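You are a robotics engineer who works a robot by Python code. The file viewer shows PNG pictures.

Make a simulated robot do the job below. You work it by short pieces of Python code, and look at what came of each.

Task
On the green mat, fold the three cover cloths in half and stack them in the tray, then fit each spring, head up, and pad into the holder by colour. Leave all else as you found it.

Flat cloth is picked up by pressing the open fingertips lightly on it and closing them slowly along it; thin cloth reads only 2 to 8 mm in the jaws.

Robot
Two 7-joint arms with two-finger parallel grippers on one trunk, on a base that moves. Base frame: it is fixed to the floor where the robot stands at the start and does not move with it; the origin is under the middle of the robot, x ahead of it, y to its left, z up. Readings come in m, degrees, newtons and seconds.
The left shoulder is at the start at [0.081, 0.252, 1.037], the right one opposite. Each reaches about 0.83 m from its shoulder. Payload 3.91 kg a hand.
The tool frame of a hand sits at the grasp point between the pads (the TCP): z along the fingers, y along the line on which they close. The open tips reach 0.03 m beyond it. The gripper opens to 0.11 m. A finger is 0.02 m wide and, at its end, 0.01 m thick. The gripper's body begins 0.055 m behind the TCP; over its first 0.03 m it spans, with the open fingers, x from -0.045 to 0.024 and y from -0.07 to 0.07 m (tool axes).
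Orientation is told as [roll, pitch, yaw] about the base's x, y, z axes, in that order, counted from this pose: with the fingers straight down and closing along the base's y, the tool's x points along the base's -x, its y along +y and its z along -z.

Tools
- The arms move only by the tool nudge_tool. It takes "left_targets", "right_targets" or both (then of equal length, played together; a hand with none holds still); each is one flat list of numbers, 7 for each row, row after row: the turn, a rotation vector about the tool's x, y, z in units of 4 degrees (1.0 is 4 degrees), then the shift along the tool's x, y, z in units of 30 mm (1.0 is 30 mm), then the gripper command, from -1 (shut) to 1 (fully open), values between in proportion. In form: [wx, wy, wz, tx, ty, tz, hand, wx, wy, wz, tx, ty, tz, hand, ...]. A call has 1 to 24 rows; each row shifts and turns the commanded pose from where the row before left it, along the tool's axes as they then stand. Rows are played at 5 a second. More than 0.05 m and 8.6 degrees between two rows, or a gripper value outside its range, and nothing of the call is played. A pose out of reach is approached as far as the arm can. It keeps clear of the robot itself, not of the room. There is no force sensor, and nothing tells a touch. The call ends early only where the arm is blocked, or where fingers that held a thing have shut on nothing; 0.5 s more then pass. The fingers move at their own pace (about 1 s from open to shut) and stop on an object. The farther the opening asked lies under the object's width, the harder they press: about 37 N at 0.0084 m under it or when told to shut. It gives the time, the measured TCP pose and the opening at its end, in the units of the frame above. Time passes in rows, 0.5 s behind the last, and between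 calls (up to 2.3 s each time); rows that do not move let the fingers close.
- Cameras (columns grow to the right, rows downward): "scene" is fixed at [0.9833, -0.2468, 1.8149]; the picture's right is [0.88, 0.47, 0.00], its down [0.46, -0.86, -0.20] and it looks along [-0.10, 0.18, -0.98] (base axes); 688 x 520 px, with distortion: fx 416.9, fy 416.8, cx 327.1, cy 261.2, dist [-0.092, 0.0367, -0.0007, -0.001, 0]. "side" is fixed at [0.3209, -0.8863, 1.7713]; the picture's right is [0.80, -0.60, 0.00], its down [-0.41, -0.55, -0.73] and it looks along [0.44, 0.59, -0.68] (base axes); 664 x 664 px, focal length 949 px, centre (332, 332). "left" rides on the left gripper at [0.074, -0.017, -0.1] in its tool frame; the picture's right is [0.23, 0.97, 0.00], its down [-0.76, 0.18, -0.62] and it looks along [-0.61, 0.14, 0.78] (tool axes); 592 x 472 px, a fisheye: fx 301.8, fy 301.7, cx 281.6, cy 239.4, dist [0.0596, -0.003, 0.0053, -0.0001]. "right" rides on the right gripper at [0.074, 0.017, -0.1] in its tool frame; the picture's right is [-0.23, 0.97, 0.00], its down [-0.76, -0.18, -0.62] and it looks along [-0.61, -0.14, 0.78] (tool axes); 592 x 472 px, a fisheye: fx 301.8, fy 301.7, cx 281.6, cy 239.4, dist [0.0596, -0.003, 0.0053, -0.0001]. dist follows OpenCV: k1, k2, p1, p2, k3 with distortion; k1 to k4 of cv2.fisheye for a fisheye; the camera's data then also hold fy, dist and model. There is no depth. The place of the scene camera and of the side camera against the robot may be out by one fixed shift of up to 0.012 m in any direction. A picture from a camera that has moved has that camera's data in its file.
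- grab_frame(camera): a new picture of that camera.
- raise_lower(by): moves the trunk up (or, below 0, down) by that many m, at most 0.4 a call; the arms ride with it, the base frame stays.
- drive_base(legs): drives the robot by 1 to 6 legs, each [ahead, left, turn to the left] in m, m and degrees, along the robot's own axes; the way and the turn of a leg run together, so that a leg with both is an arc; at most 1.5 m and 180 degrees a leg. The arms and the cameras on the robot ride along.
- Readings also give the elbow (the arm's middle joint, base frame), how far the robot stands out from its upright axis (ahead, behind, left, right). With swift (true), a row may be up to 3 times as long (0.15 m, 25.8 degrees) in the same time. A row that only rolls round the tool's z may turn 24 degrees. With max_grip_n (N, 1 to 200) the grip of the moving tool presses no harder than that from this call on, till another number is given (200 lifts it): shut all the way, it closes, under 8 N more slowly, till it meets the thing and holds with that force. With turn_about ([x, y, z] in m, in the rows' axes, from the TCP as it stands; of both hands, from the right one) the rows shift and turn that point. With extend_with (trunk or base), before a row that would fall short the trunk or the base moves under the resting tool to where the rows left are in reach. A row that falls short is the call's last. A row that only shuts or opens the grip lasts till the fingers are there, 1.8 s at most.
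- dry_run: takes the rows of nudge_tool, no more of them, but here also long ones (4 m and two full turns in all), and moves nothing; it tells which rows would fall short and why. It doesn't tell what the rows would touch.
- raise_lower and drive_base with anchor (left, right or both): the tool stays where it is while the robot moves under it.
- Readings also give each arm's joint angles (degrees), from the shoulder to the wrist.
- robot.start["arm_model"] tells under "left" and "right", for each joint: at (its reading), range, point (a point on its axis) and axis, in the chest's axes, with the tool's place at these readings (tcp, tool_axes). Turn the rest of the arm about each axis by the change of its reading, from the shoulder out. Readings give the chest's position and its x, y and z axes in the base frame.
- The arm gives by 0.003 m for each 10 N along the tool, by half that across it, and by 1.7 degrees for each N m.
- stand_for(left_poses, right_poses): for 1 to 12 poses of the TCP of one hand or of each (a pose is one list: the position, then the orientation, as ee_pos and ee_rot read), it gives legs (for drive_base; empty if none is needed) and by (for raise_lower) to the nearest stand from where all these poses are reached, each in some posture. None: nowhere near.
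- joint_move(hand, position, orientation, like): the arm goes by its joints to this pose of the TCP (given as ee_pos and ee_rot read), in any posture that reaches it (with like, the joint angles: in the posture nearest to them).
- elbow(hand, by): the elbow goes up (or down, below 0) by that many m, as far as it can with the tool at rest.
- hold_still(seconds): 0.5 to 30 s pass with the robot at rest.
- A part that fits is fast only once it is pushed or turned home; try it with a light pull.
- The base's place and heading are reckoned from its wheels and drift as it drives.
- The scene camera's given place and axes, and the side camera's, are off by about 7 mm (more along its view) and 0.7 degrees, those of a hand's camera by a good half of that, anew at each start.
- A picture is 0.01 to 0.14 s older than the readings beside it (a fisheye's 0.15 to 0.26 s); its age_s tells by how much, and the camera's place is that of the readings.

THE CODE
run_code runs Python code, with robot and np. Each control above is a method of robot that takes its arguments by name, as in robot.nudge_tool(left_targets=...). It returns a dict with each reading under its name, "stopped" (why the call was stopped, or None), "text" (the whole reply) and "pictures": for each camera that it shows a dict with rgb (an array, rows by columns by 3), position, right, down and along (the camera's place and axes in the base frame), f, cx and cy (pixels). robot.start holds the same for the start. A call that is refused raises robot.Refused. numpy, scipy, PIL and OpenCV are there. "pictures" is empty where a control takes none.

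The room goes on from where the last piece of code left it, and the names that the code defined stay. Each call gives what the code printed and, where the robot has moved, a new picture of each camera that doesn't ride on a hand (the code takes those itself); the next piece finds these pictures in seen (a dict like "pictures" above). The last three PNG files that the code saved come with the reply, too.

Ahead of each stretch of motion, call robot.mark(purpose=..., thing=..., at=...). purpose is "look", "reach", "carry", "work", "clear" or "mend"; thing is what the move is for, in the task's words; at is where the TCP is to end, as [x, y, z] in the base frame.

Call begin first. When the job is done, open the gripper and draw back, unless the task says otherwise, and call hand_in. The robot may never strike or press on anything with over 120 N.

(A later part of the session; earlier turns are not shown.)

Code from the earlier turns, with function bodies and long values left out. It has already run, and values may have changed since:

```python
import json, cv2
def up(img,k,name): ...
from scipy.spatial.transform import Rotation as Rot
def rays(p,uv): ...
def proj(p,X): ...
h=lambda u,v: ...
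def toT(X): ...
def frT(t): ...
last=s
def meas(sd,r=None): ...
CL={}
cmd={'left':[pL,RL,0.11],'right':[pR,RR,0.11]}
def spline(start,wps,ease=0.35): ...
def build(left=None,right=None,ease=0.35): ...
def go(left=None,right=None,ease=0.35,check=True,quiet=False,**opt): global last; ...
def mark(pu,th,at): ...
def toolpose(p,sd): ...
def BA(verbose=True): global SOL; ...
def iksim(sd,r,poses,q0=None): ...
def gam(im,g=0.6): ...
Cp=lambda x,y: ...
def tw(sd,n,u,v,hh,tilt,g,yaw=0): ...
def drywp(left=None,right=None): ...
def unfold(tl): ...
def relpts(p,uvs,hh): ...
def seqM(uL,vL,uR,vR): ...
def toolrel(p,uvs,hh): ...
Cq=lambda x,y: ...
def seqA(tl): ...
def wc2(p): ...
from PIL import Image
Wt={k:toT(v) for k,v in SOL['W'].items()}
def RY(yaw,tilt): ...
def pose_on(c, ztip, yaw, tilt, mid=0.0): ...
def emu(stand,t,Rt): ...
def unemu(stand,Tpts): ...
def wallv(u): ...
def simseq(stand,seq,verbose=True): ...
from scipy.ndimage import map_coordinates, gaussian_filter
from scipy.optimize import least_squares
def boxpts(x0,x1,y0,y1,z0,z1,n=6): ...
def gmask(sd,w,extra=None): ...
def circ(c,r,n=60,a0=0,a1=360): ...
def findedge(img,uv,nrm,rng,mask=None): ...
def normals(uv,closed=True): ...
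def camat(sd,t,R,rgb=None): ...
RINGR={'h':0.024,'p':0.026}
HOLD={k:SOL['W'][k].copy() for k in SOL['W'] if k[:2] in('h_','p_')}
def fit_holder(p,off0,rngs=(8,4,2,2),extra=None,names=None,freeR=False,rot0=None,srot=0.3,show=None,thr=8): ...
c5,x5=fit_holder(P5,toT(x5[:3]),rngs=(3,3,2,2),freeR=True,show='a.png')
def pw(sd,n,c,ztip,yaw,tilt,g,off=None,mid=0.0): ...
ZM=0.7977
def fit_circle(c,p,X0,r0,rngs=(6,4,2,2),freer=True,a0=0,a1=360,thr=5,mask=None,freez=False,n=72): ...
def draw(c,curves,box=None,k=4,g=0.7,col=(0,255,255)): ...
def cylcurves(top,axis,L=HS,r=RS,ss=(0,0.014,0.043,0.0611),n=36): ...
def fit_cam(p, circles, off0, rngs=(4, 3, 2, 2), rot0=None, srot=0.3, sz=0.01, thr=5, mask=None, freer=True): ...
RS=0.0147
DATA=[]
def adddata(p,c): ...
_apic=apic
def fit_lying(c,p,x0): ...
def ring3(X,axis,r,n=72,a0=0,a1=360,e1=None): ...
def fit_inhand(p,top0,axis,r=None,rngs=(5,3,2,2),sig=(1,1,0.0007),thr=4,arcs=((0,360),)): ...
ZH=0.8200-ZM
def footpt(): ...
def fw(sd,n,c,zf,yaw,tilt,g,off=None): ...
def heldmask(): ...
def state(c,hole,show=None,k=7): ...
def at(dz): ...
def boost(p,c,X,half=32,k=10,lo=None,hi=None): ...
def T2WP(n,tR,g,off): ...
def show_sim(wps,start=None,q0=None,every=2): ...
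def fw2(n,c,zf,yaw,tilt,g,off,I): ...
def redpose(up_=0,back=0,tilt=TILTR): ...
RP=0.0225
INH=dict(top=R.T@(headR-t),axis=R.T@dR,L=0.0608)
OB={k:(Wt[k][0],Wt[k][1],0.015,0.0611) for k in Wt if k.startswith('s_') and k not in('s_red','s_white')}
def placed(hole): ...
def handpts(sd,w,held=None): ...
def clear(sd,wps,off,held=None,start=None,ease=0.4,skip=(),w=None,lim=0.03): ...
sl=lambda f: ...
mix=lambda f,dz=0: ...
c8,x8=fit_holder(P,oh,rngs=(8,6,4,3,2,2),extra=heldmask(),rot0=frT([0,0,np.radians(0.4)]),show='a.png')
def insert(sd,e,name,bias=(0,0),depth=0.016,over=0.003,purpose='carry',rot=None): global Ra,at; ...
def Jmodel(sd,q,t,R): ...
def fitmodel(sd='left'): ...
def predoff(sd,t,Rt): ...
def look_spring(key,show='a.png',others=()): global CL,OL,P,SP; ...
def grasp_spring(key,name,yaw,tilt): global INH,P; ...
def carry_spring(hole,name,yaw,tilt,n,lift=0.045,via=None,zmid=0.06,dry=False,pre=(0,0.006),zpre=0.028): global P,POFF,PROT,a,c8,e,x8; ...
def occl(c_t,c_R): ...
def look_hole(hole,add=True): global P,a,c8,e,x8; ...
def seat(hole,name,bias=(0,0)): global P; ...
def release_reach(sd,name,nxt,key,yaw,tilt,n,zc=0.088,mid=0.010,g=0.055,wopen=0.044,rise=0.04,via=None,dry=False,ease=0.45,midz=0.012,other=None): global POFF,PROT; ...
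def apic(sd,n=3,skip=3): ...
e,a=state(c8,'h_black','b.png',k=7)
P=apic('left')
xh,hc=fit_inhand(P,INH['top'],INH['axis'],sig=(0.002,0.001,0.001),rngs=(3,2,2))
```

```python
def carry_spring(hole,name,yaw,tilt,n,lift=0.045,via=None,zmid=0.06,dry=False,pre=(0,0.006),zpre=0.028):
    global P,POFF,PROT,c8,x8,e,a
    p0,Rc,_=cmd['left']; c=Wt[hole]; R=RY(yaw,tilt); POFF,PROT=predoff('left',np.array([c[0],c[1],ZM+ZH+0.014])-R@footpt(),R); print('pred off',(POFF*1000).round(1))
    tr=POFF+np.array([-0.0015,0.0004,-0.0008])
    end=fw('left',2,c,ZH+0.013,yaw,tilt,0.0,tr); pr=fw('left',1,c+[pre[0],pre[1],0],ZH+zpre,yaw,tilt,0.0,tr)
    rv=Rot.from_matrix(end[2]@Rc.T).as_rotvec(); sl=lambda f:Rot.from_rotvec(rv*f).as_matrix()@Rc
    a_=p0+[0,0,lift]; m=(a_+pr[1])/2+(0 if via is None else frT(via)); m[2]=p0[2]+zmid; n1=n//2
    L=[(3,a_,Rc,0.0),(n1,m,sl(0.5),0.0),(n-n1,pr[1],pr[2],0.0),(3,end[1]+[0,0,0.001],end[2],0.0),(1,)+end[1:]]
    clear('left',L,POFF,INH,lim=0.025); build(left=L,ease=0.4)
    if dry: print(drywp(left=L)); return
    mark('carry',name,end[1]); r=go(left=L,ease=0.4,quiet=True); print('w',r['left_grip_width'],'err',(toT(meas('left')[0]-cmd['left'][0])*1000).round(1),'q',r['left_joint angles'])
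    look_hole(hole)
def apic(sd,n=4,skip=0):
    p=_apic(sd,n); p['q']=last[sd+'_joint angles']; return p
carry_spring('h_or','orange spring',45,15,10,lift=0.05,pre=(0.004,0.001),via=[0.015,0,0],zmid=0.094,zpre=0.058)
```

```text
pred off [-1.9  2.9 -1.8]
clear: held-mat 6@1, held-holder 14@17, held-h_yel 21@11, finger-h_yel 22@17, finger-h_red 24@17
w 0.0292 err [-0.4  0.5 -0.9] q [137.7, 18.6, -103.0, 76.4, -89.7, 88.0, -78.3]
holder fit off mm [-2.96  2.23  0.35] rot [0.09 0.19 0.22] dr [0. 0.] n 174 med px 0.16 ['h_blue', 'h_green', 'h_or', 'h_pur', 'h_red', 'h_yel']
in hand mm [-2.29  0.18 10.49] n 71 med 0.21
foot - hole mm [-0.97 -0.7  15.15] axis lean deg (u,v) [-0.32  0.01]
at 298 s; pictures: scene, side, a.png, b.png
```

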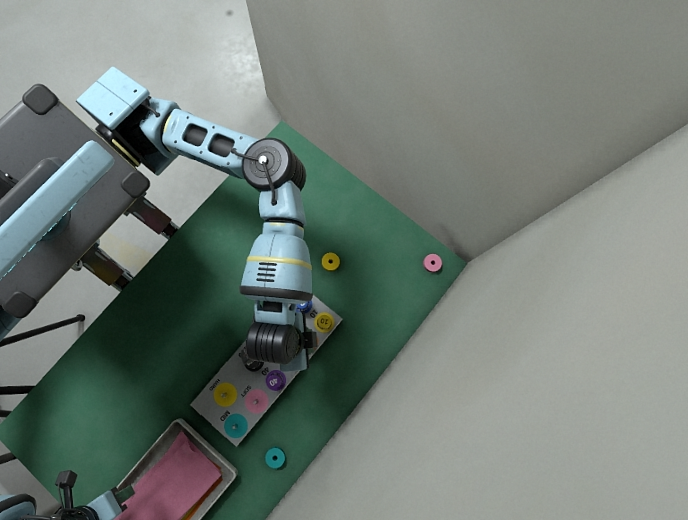

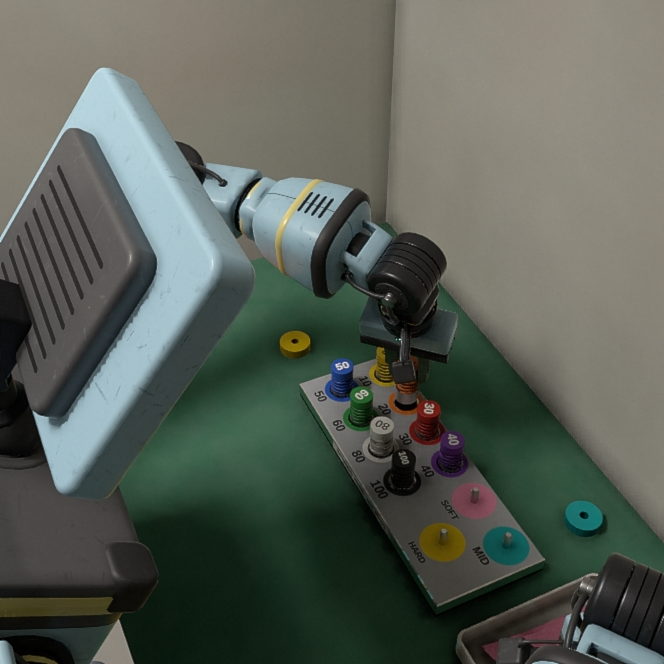

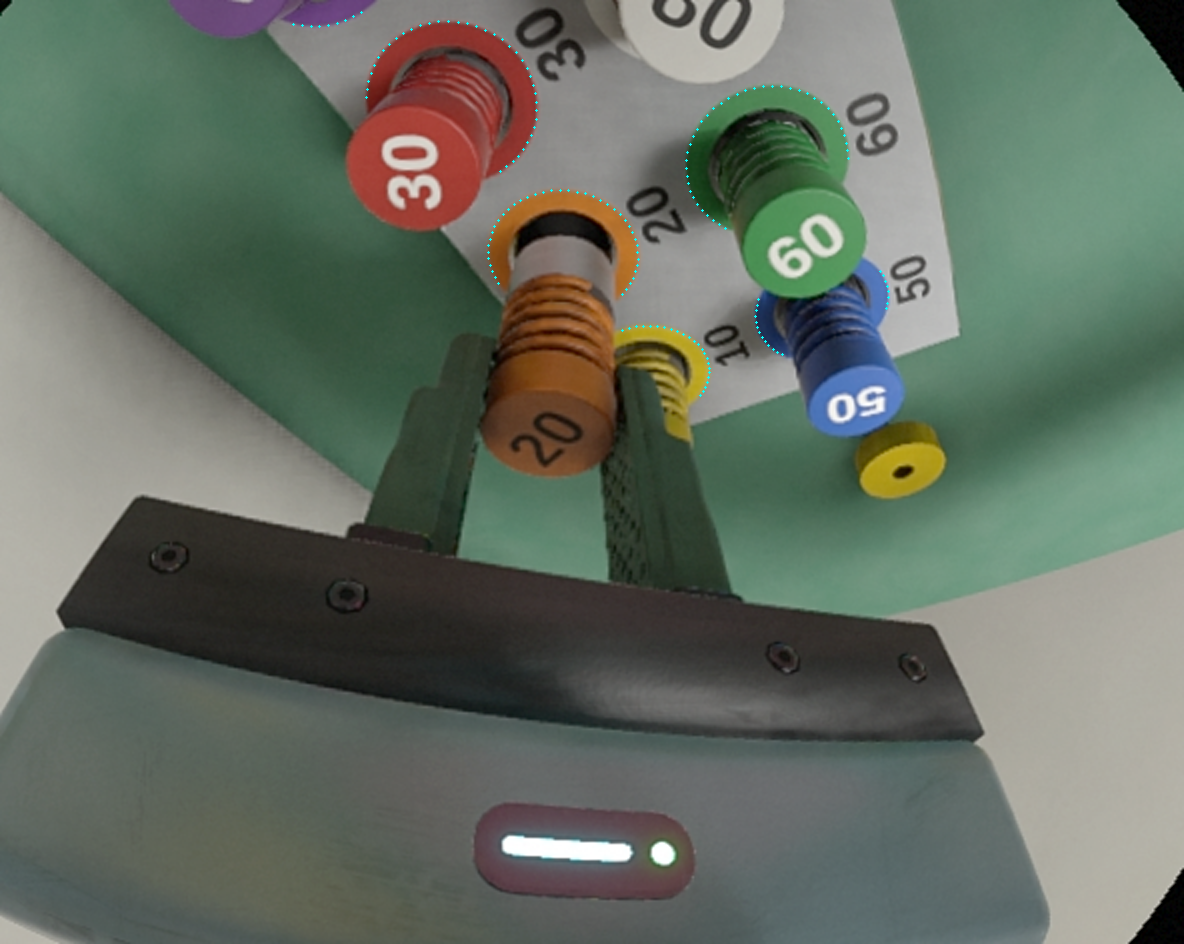

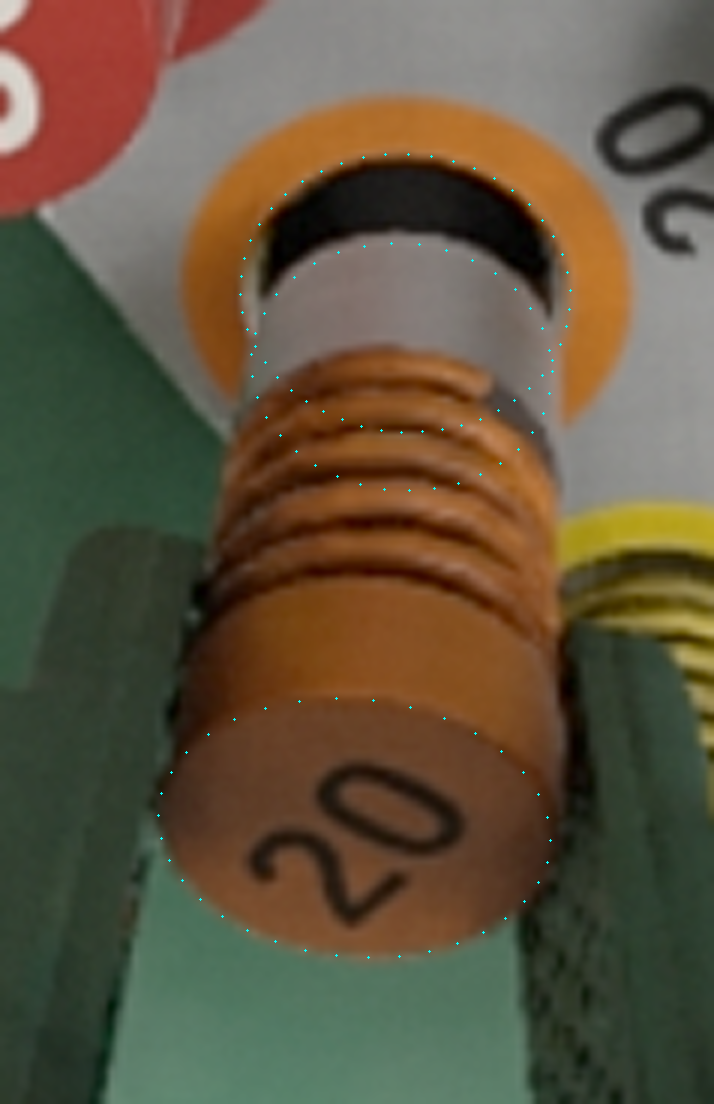

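```python
DATA.pop()
ft,hc=fit_inhand(P,footpt(),INH['axis'],r=RS,sig=(0.003,0.003,0.0001),rngs=(4,3,2),arcs=((-55,55),))
print('foot before',(footpt()*1000).round(2)); ax=(ft-INH['top']); ax/=np.linalg.norm(ax); print('lean change deg',np.degrees(np.linalg.norm(ax-INH['axis'])).round(2))
INH['axis']=ax; e,a=state(c8,'h_or','b.png',k=6)
```

```text
in hand mm [14.35  0.25 69.02] n 30 med 0.15
foot before [13.12  0.15 69.02]
lean change deg 1.12
foot - hole mm [-1.87 -1.47 15.17] axis lean deg (u,v) [-1.17 -0.72]
at 298 s; pictures: b.png
```

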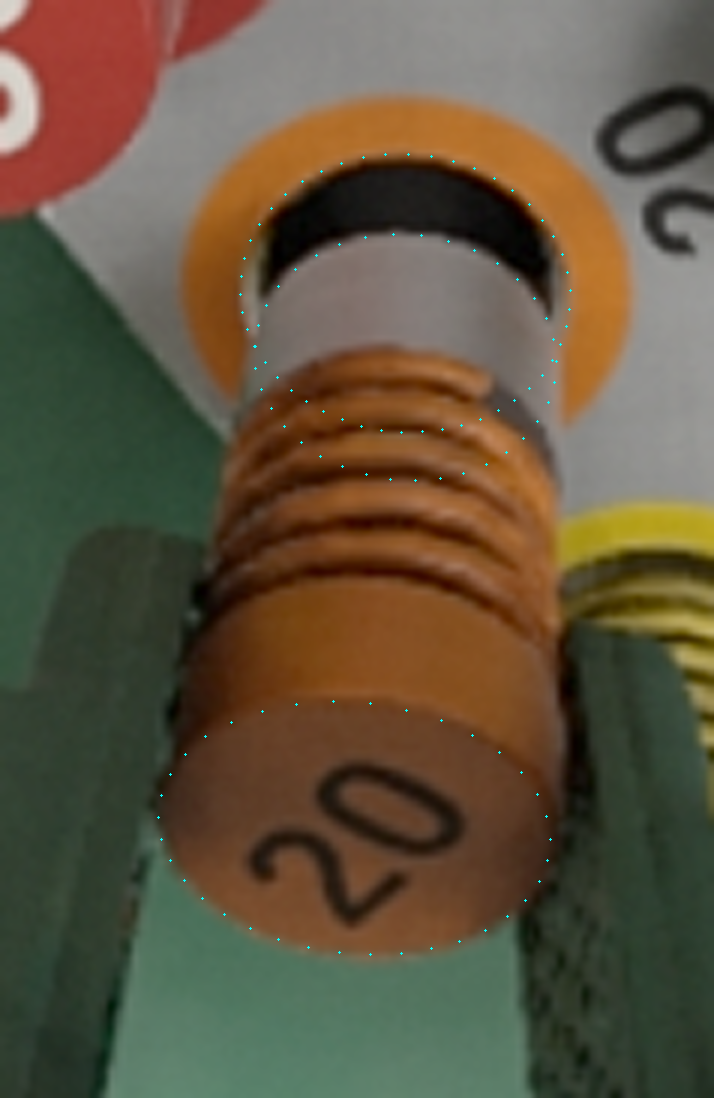

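```python
e=np.array([-0.0016,-0.0012,0.0135])
seat('h_or','orange spring')
Pq=apic('left'); up(gam(Pq['rgb'],0.7),2,'a.png')
```

```text
stopped None depth by readings mm 17.3 err mm [-1.   0.8  1.7] w 0.0292
holder fit off mm [-2.24  2.23 -2.35] rot [0.   0.41 0.14] dr [0. 0.] n 138 med px 0.19 ['h_blue', 'h_green', 'h_or', 'h_pur', 'h_red', 'h_yel']
in hand mm [-2.41  0.2  10.11] n 70 med 0.33
foot - hole mm [ -0.1    0.06 -18.54] axis lean deg (u,v) [-1.05 -0.68]
top above holder 0.0426
at 300 s; pictures: scene, side, c.png, a.png
```

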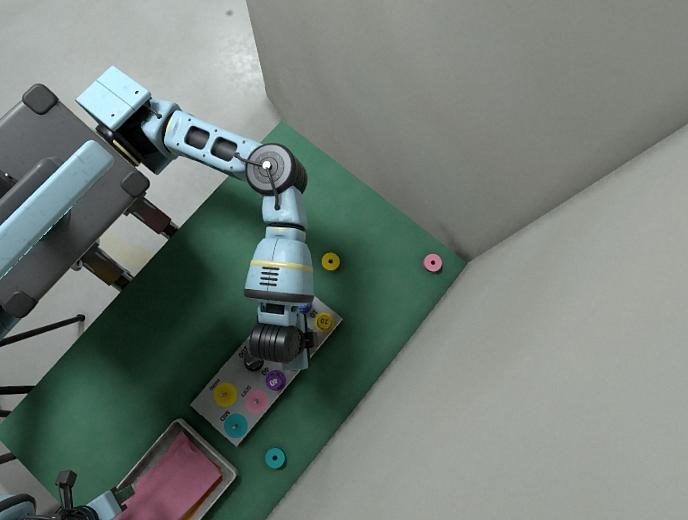

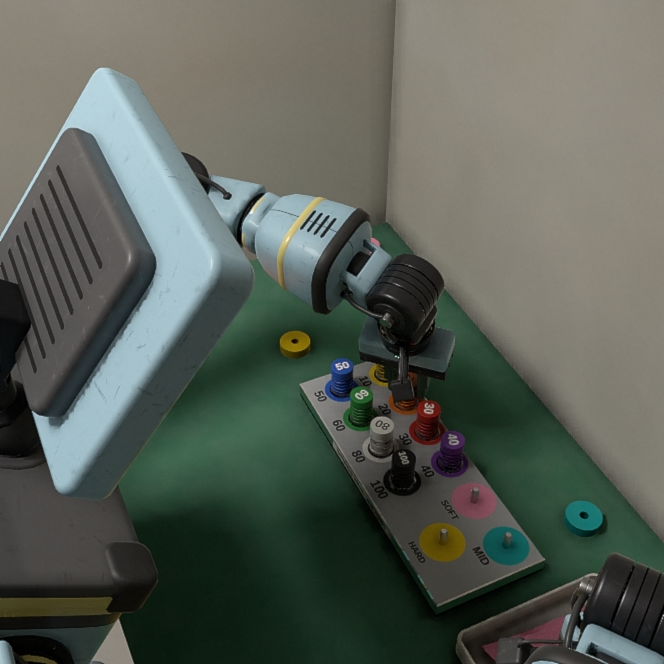

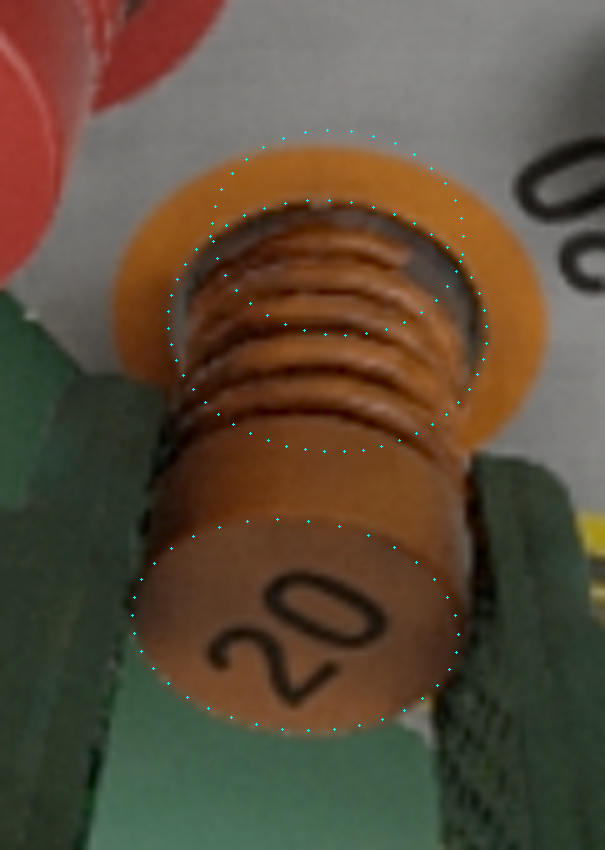

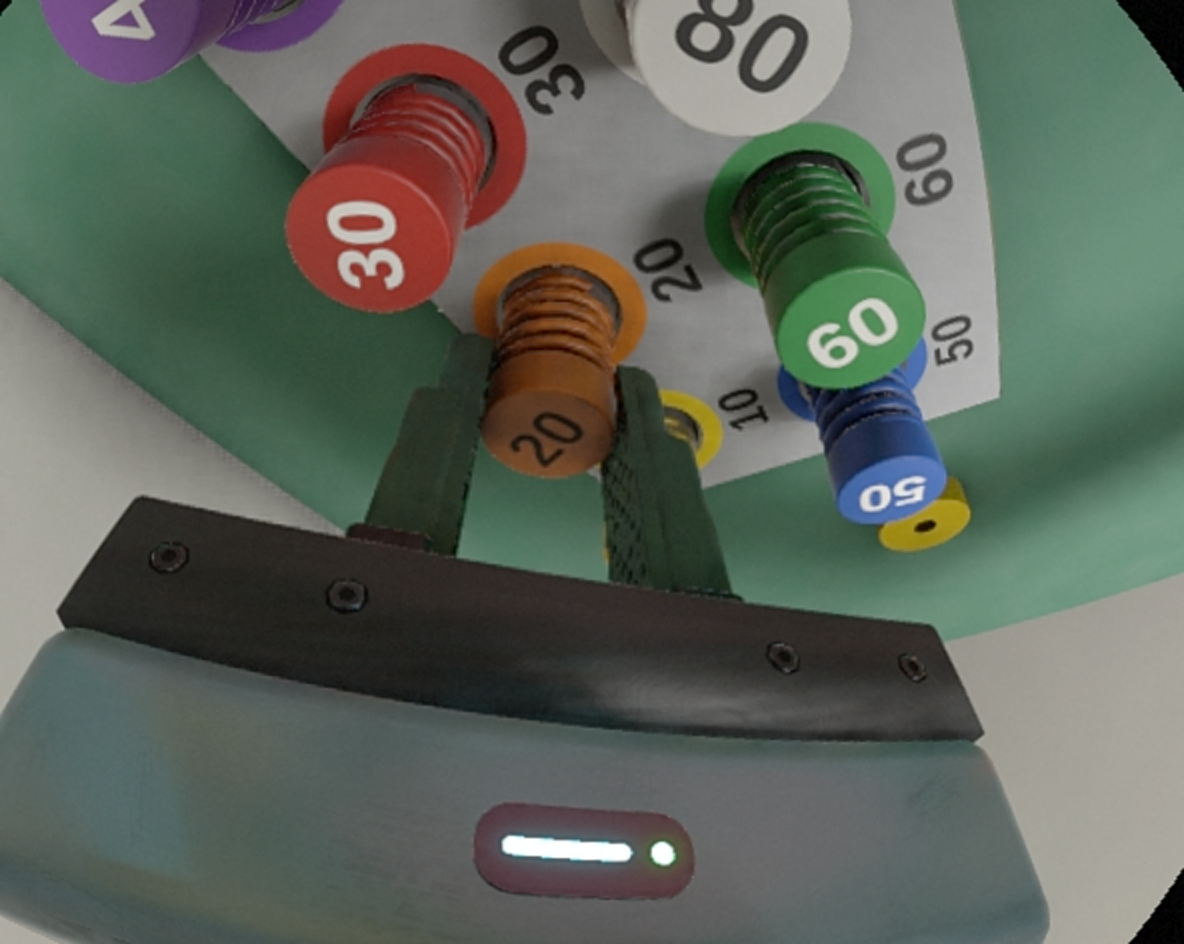

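```python
def release_reach2(sd,name,nxt,key,yaw,tilt,n,zc,g,wopen,rise,pre,zpre,mid=0.0,via=None,dry=False,ease=0.45,midz=0.01,release=True,n2=4,other=None):
    global POFF,PROT
    Rc=cmd[sd][1]; c=Wt[key]; off0=POFF.copy(); off,rot=predoff(sd,*pose_on(c,zc,yaw,tilt,mid)); print('pred off',(off*1000).round(1))
    pr=meas(sd)[0]; pr=np.r_[cmd[sd][0][:2],pr[2]-0.0006]; tr=off+np.array([-0.0015,0.0002,-0.0005])
    end=pw(sd,1,c,zc,yaw,tilt,g,tr,mid); pe=pw(sd,1,c+[pre[0],pre[1],0],zpre,yaw,tilt,g,tr,mid); a_=pr+[0,0,rise]
    rv=Rot.from_matrix(end[2]@Rc.T).as_rotvec(); sl=lambda f:Rot.from_rotvec(rv*f).as_matrix()@Rc
    m=(a_+pe[1])/2+(0 if via is None else frT(via)); m[2]=max(a_[2],pe[1][2])+midz; n1=n//2
    L=[(3,a_,Rc,wopen),(n1,m,sl(0.55),(wopen+g)/2),(n-n1,pe[1],pe[2],g),(n2-1,end[1]+[0,0,0.002],end[2],g),end]
    clear(sd,L,(off+off0)/2,start=[pr,Rc,wopen],ease=ease,lim=0.022)
    sv=cmd[sd]; cmd[sd]=[pr,Rc,wopen]
    try:
        build(**{sd:L},ease=ease)
        if dry: o=iksim(sd,last,spline(cmd[sd],L,ease)); print('q',o[-1][0].round(0),'elb',o[-1][1][3].round(3),'wr',o[-1][1][5].round(3),'wall',min(((wallv(x[1][:,0])-x[1][:,1])*0.955)[3:].min() for x in o).round(3))
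    finally: cmd[sd]=sv
    tx=drywp(**{sd:L})
    if dry: print(tx); return L
    assert tx=='OK',tx
    POFF,PROT=off,rot
    mark('clear',name,a_); go(**{sd:[(1,pr,Rc,0.0),(1,pr,Rc,wopen)]},ease=1,quiet=True)
    mark('reach',nxt,end[1]); r=go(**{sd:L},ease=ease,quiet=True); print('err',(toT(meas(sd)[0]-cmd[sd][0])*1000).round(1),'q',r[sd+'_joint angles'],r['stopped']); return r
def look_pad(sd,key,show='a.png'):
    global P,CL,SP,PZ
    P=apic(sd); t0,R0_=toolpose(P,sd); CL=camat(sd,t0+frT(POFF),Rot.from_rotvec(PROT).as_matrix()@R0_,P['rgb'])
    x,m,n=fit_circle(CL,P,SOL['W'][key],RP,rngs=(8,6,4,2,2),freer=False)
    x2,m2,n2=fit_circle(CL,P,x[:3],RP,rngs=(2,2),freer=True); x3,m3,n3=fit_circle(CL,P,x[:3],0.0052,rngs=(3,2,2),freer=True,n=36)
    print(key,'shift mm',((toT(x[:3])-Wt[key])*1000).round(1),'med',round(m,2),'n',n,'| free r',x2[3].round(5),round(m2,2),'| hole',((toT(x3[:3])-Wt[key])*1000).round(1),x3[3].round(5),round(m3,2))
    SP=toT(x[:3]); im=cv2.resize(gam(P['rgb'],0.7),None,fx=2,fy=2,interpolation=cv2.INTER_CUBIC)
    for cv in cylcurves(x[:3],[0,0,-1],r=RP,ss=(0,0.013),n=48)+[circ(x3[:3],x3[3],16)]:
        for a in proj(CL,cv): cv2.circle(im,tuple((a*2+.5).round().astype(int)),1,(0,0,255),-1)
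    Image.fromarray(im[:640]).save(show)
L=release_reach2('left','orange spring','yellow pad','d_yel',30,0,7,zc=0.032,g=0.07,wopen=0.041,rise=0.044,pre=(0.004,-0.012),zpre=0.075,midz=0.006,dry=True)
Lx=[pw('left',4,Wt['d_yel'],0.002,30,0,0.065,POFF)]
clear('left',Lx,POFF,start=list(L[-1][1:]),lim=0.05)
```

```text
pred off [-4.1  1.4 -2.3]
clear: finger-h_or 4@1, finger-h_red 14@1, finger-h_yel 15@1
q [ 134.   53. -102.   96.  -84.   86. -108.] elb [0.634 0.317 1.071] wr [0.881 0.134 1.052] wall 0.184
OK
clear: finger-mat 2@4, finger-d_yel 10@4, body-h_blue 37@4, finger-holder 40@4
at 300 s; pictures: scene, side
```

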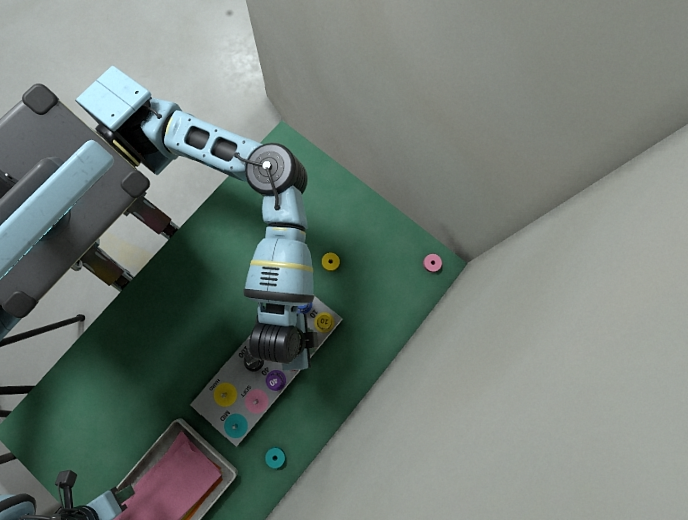

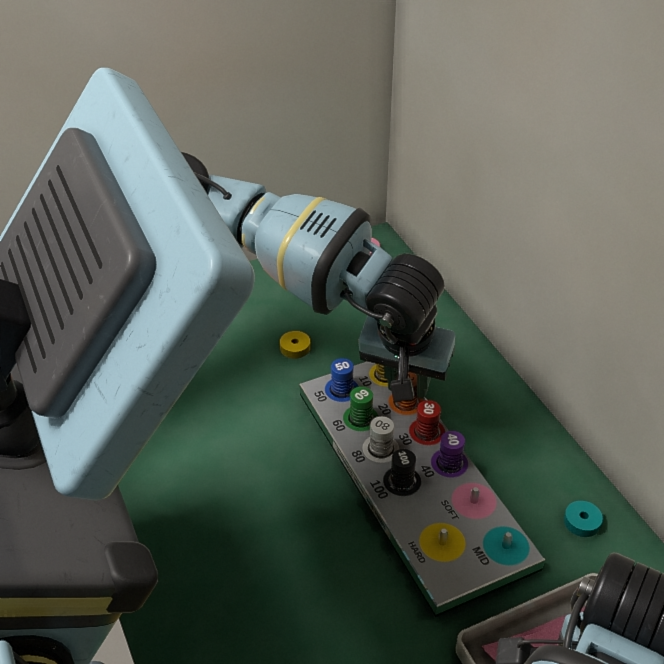

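```python
r=release_reach2('left','orange spring','yellow pad','d_yel',30,0,7,zc=0.032,g=0.07,wopen=0.041,rise=0.044,pre=(0.004,-0.012),zpre=0.075,midz=0.006)
look_pad('left','d_yel')
```

```text
pred off [-4.1  1.4 -2.3]
clear: finger-h_or 4@1, finger-h_red 14@1, finger-h_yel 15@1
err [-1.1  0.1 -0.6] q [133.7, 53.0, -100.8, 96.1, -84.5, 86.4, -107.1] None
d_yel shift mm [-1.3 -1.1 -0. ] med 0.08 n 72 | free r 0.02179 0.08 | hole [-1.3 -1.1 -0. ] 0.00547 0.08
at 304 s; pictures: scene, side, a.png
```

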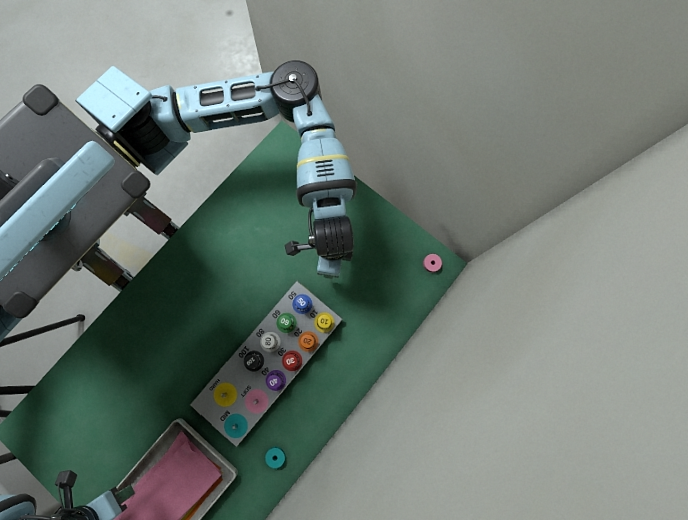

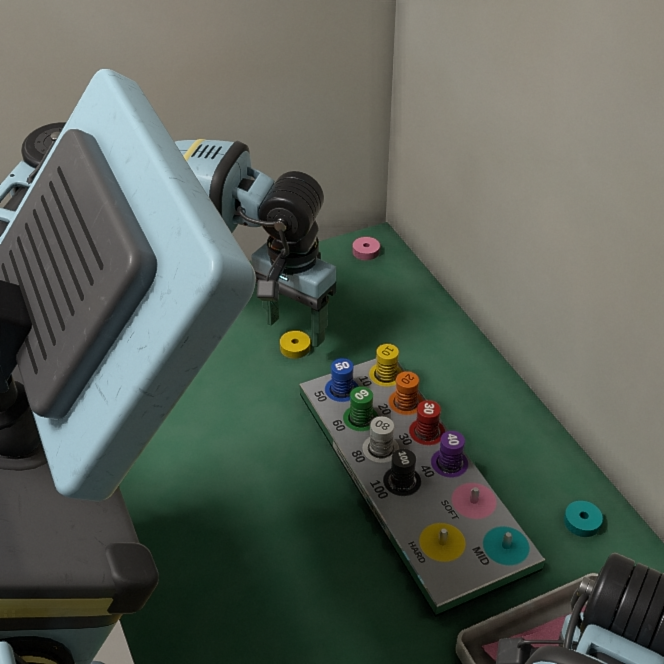

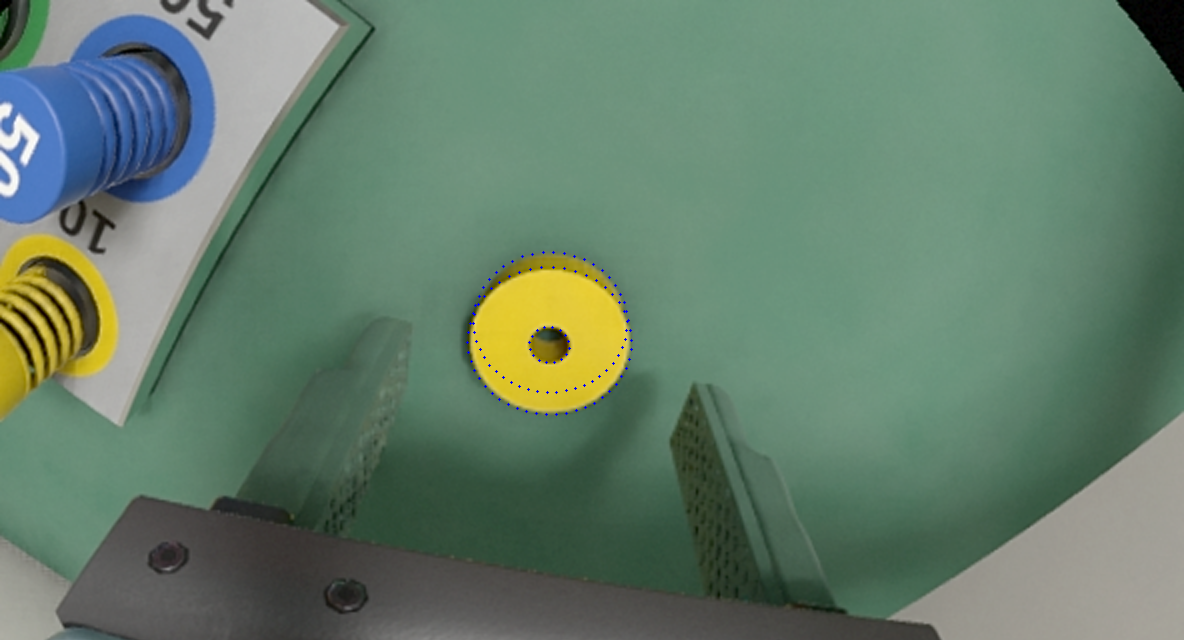

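```python
RP=0.0219; TP_=0.013
t0,R0_=toolpose(P,'left'); mk=gmask('left',P['w'],occl(t0+frT(POFF),R0_))
cq,xq=fit_cam(P,[(HOLD['h_blue'],RINGR['h'],0,360,0),(HOLD['h_yel'],RINGR['h'],0,360,0),(SOL['W']['d_yel'],RP,0,360,1)],POFF+[0.0013,0.0011,0],rot0=PROT,mask=mk,freer=False,rngs=(5,3,2,2))
def grasp_pad(sd,key,name,yaw,tilt,ztip,ahead=0.0,F=25):
    global INH,P
    p0,Rc,g=cmd[sd]; pm,_=meas(sd); terr=np.r_[(pm-p0)[:2],0]*0.7
    c=SP+ahead*np.array([np.cos(np.radians(yaw)),np.sin(np.radians(yaw)),0])
    w=pw(sd,4,c,ztip,yaw,tilt,0.06,POFF); w=(4,w[1]-terr,w[2],0.06)
    mark('reach',name,w[1]); r=go(**{sd:[w,(1,w[1],w[2],0.0)]},ease=0.5,quiet=True,max_grip_n=F); print('grip',r[sd+'_grip_width'],r['stopped'],'err',(toT(meas(sd)[0]-cmd[sd][0])*1000).round(1))
    assert 0.039<r[sd+'_grip_width']<0.047
    OB.pop(key,None)
    P=apic(sd); t0,R0_=toolpose(P,sd); t=t0+frT(POFF); R=Rot.from_rotvec(PROT).as_matrix()@R0_
    top=R.T@(frT(SP)-t); top[1]=0.0001; ax=R.T@np.array([0,0,-1.]); ax[1]=0; ax/=np.linalg.norm(ax)
    xh,hc=fit_inhand(P,top,ax,r=RP,sig=(0.002,0.001,0.0007),rngs=(4,3,2,2)); INH=dict(top=xh,axis=ax,L=TP_,r=RP); print('expected',(top*1000).round(1),'axis',ax.round(3))
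    Image.fromarray(draw(hc,cylcurves(xh,ax,r=RP,ss=(0,TP_),n=48)+cylcurves(xh,ax,r=0.0055,ss=(0,),n=16),k=6,col=(0,0,255))).save('b.png')
```

```text
fit off mm [-2.68  2.08 -0.76] rot [-0.02  0.85  0.11] dr [0. 0.] n 133 med px 0.13
at 304 s; pictures: none, as the robot has not moved
```

```python
grasp_pad('left','d_yel','yellow pad',30,0,0.0028)
def carry_pad(sd,pin,name,yaw,tilt,n,lift=0.04,via=None,zmid=0.08,dry=False,pre=(0,0.004),zpre=0.055,zh=0.031):
    global P,POFF,PROT
    p0,Rc,_=cmd[sd]; c=Wt[pin]; R=RY(yaw,tilt); off,rot=predoff(sd,np.array([c[0],c[1],ZM+ZH+zh])-R@footpt(),R); print('pred off',(off*1000).round(1))
    tr=off+np.array([-0.001,0.0004*(1 if sd=='left' else -1),-0.0008])
    end=fw(sd,1,c,ZH+zh,yaw,tilt,0.0,tr); pr=fw(sd,1,c+[pre[0],pre[1],0],ZH+zpre,yaw,tilt,0.0,tr)
    rv=Rot.from_matrix(end[2]@Rc.T).as_rotvec(); sl=lambda f:Rot.from_rotvec(rv*f).as_matrix()@Rc
    a_=p0+[0,0,lift]; m=(a_+pr[1])/2+(0 if via is None else frT(via)); m[2]=p0[2]+zmid; n1=n//2
    L=[(3,a_,Rc,0.0),(n1,m,sl(0.5),0.0),(n-n1,pr[1],pr[2],0.0),(2,end[1]+[0,0,0.0015],end[2],0.0),(2,)+end[1:]]
    clear(sd,L,off,INH,lim=0.03); build(**{sd:L},ease=0.4)
    if dry: o=iksim(sd,last,spline(cmd[sd],L)); print('q',o[-1][0].round(0),'elb',o[-1][1][3].round(3),'wr',o[-1][1][5].round(3)); print(drywp(**{sd:L})); return
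    POFF,PROT=off,rot
    mark('carry',name,end[1]); r=go(**{sd:L},ease=0.4,quiet=True); print('w',r[sd+'_grip_width'],'err',(toT(meas(sd)[0]-cmd[sd][0])*1000).round(1),'q',r[sd+'_joint angles'],r['stopped'])
    look_pin(sd,pin)
def look_pin(sd,pin,add=True):
    global P,c8,x8,e,a
    P=apic(sd); t0,R0_=toolpose(P,sd)
    c8,x8=fit_holder(P,POFF,rngs=(6,4,3,2,2),extra=heldmask()+occl(t0+frT(POFF),R0_),rot0=PROT,show='a.png')
    if add: adddata(P,c8)
    xh2,hc=fit_inhand(P,INH['top'],INH['axis'],r=RP,sig=(0.002,0.001,0.0007),rngs=(3,2,2)); INH['top']=(INH['top']+xh2)/2
    e,a=state(c8,pin,'b.png',k=6)
carry_pad('left','p_hard','yellow pad',30,0,13,lift=0.04,via=[-0.03,0,0],zmid=0.09,pre=(-0.004,0.004),dry=True)
```

```text
grip 0.0397 None err [-1.1  0.1 -0.4]
in hand mm [-4.    0.49 24.3 ] n 67 med 0.75
expected [-0.7  0.1 19.6] axis [-0.001  0.     1.   ]
pred off [-0.4  2.3 -1.3]
clear: held-mat 2@1, held-h_blue 8@7, finger-mat 9@1, finger-h_blue 13@6, held-h_black 17@13, held-h_green 18@8, held-p_hard 18@20, held-h_white 19@11, finger-h_green 22@8, finger-p_hard 22@20, finger-h_black 25@12, finger-h_white 26@10
q [133.  -7. -97.  58. -77.  88. -85.] elb [ 0.733 -0.002  1.086] wr [ 0.889 -0.268  1.08 ]
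OK
at 306 s; pictures: scene, side, b.png
```

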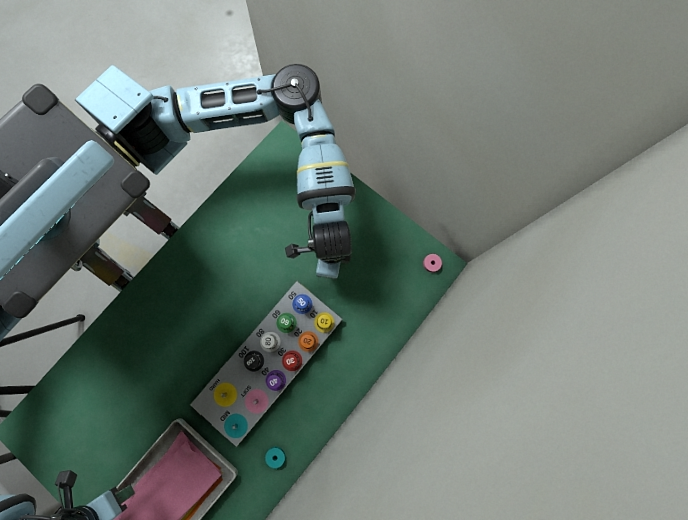

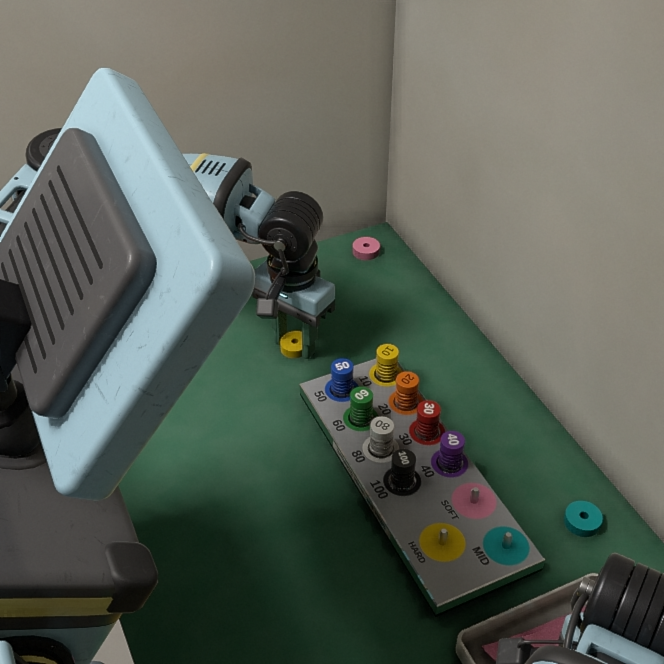

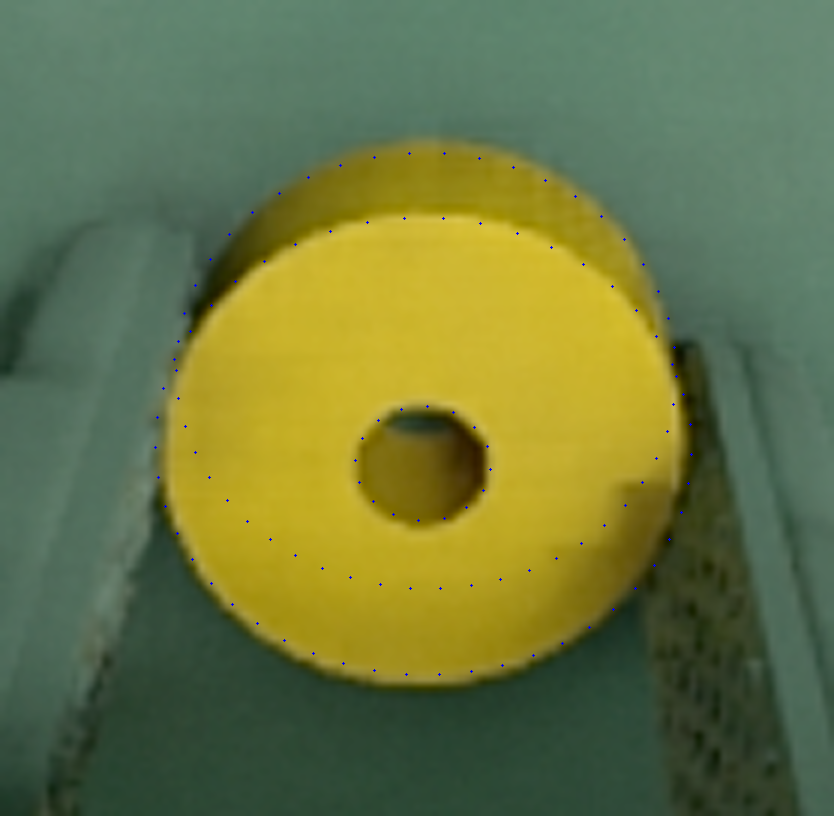

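```python
def ell3(X,axis,rx,ry,n=72):
    axis=np.asarray(axis,float); e1=np.array([0,1.,0]); e2=np.cross(e1,axis); a=np.linspace(0,2*np.pi,n,endpoint=False); return X+np.outer(rx*np.cos(a),e2)+np.outer(ry*np.sin(a),e1)
def fit_ell(p,top0,axis,r0,rngs=(5,3,2,2),n=72,thr=4,ry0=None):
    c=dict(SOL['HC'][p['cam']]); c['rgb']=p['rgb']; img=gaussian_filter(255*(p['f32']/255)**0.7,(0.6,0.6,0)); e2=np.cross([0,1.,0],axis)
    x=np.array([0,0,r0,ry0 or r0]); pts=lambda x:ell3(top0+x[0]*e2+[0,x[1],0],axis,x[2],x[3],n)
    for rng in rngs:
        uv=proj(c,pts(x)); nr=normals(uv); e,st,ok=findedge(img,uv,nr,rng); ok&=st>thr
        so=least_squares(lambda x:((proj(c,pts(x))-e)*nr).sum(1)[ok]/0.5,x,x_scale=0.001,loss='cauchy',f_scale=1.0 if rng<3 else 3); x=so.x
    X=top0+x[0]*e2+[0,x[1],0]; print('ellipse centre',(X*1000).round(2),'rx,ry',(x[2:]*1000).round(2),'n',ok.sum(),'med',np.median(abs(so.fun)*.5).round(2)); return X,x[2:],c
top0=np.array([-0.0007,0.0001,0.0196]); ax=INH['axis']
Xo,ro,hc=fit_ell(P,top0,ax,RP,ry0=0.0205); Xh,rh,_=fit_ell(P,Xo,ax,0.0054,rngs=(3,2,2),n=36)
Image.fromarray(draw(hc,[ell3(Xo,ax,*ro),ell3(Xo+ax*TP_,ax,*ro),ell3(Xh,ax,*rh,24)],k=7,col=(0,0,255))).save('b.png')
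print(last['text'][:300])
```

```text
ellipse centre [-1.44 -0.07 19.6 ] rx,ry [21.91 20.41] n 72 med 0.12
ellipse centre [-1.47 -0.1  19.6 ] rx,ry [5.51 5.17] n 36 med 0.11
time: 306.2
left_ee_pos: [0.8862, -0.0521, 0.8324]
left_ee_rot: [0.0, -0.1, 17.9]
left_grip_width: 0.0397
left_joint angles: [131.4, 52.9, -102.9, 96.6, -86.2, 82.8, -107.1]
left_elbow: [0.6859, 0.18, 1.059]
right_ee_pos: [0.7422, -0.7127, 0.9267]
right_ee_rot: [0.1, 0.1, -27.1]
right_grip_width: 0.
at 306 s; pictures: b.png
```

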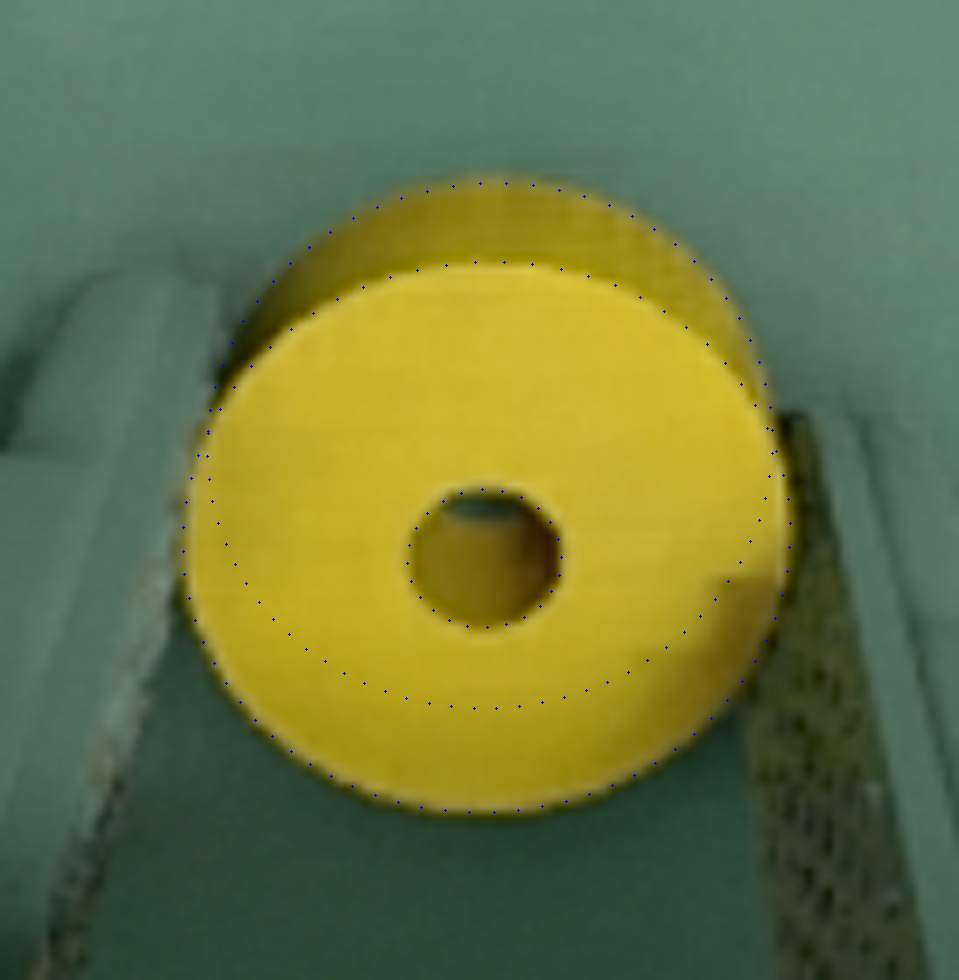

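```python
INH['top']=Xo.copy(); INH['L']=TP_=0.0135; RY_=0.021
def look_pin(sd,pin,add=True):
    global P,c8,x8,e,a
    P=apic(sd); t0,R0_=toolpose(P,sd)
    c8,x8=fit_holder(P,POFF,rngs=(6,4,3,2,2),extra=heldmask()+occl(t0+frT(POFF),R0_),rot0=PROT,show='a.png')
    if add: adddata(P,c8)
    Xo,ro,hc=fit_ell(P,INH['top'],INH['axis'],RP,ry0=P['w']/2+0.0005,rngs=(4,3,2,2)); INH['top']=Xo
    e,a=state(c8,pin); tp=c8['t']+c8['R']@Xo; ax=c8['R']@INH['axis']
    cv=[c8['t']+q@c8['R'].T for q in(ell3(Xo,INH['axis'],*ro),ell3(Xo+INH['axis']*TP_,INH['axis'],*ro))]+[circ(HOLD[pin],RINGR['p']),circ(HOLD[pin],0.0047,16),circ(HOLD[pin]+[0,0,0.022],0.003,12)]
    Image.fromarray(draw(c8,cv,k=6,col=(0,0,255))).save('b.png')
_go=go
def carry_padF(F,*a_,**k):
    global go
    go=lambda **kk:_go(max_grip_n=F,**kk)
    try: carry_pad(*a_,**k)
    finally: go=_go
kw=dict(lift=0.062,via=[-0.015,0,0],zmid=0.098,pre=(-0.002,0.004),zpre=0.062)
carry_padF(12,'left','p_hard','yellow pad',30,0,13,dry=True,**kw)
```

```text
pred off [-0.4  2.3 -1.4]
clear: held-mat 9@1, finger-mat 12@1, held-p_hard 18@20, finger-p_hard 20@20, held-h_blue 24@7, finger-h_blue 24@6, held-h_black 27@13
q [133.  -7. -98.  58. -77.  87. -85.] elb [ 7.330e-01 -1.000e-03  1.084e+00] wr [ 0.891 -0.266  1.076]
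OK
at 306 s; pictures: scene, side
```

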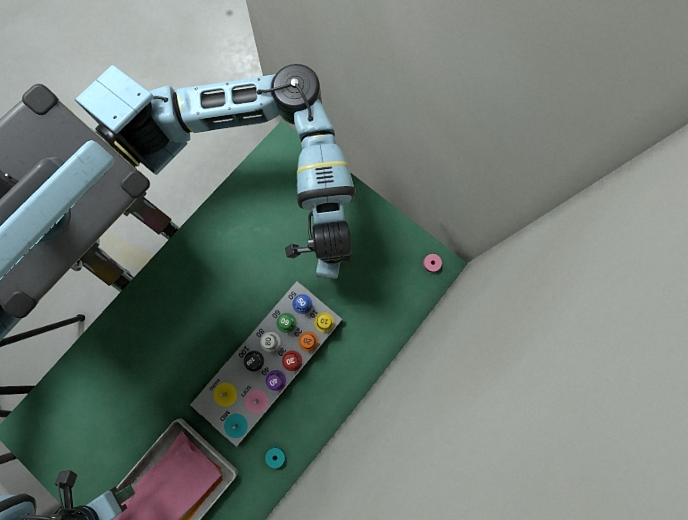

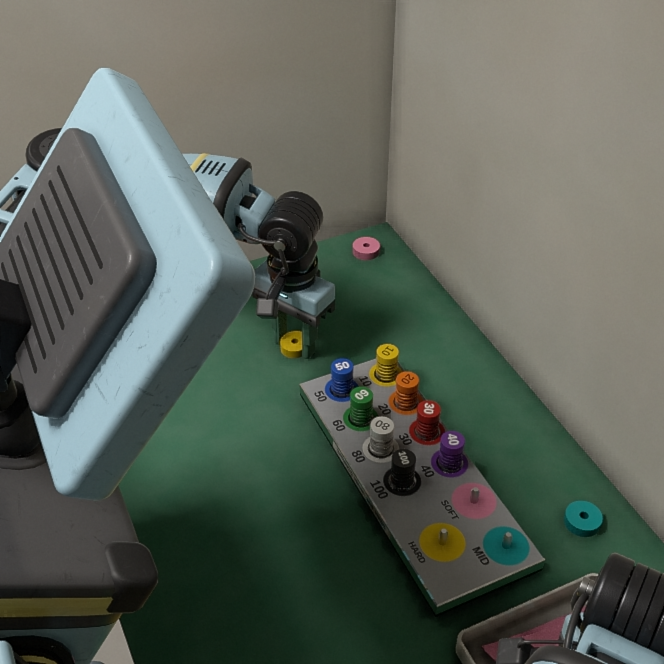

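```python
for cam,uv,pin in((c5,(264.5,70),'p_soft'),):
    d=rays(cam,[h(*uv)])[0]; o=cam['position']; s=((HOLD[pin]-o)[:2]@d[:2])/(d[:2]@d[:2]); X=o+s*d; print('pin top',X[2]-0.82,'miss',np.linalg.norm((X-HOLD[pin])[:2])); PINH=X[2]-0.82
assert PINH<0.026
carry_padF(12,'left','p_hard','yellow pad',30,0,13,zh=PINH+0.009,**kw)
```

```text
pin top 0.021621282955625043 miss 0.0005057399939873789
pred off [-0.4  2.3 -1.4]
clear: held-mat 9@1, finger-mat 12@1, held-p_hard 18@20, finger-p_hard 20@20, held-h_blue 24@7, finger-h_blue 24@6, held-h_black 27@13
w 0.0403 err [-0.3 -0.1 -1.7] q [132.8, -7.2, -97.7, 58.4, -77.6, 87.3, -85.4] None
holder fit off mm [-0.63  3.28 -0.03] rot [0.2  0.03 0.23] dr [ 0. -0.] n 114 med px 0.21 ['h_black', 'h_green', 'h_white', 'p_hard', 'p_mid', 'p_soft']
ellipse centre [-1.21  0.14 19.6 ] rx,ry [21.62 20.54] n 72 med 0.15
foot - hole mm [-0.5   0.56 31.32] axis lean deg (u,v) [-0.13  0.14]
at 310 s; pictures: scene, side, a.png, b.png
```

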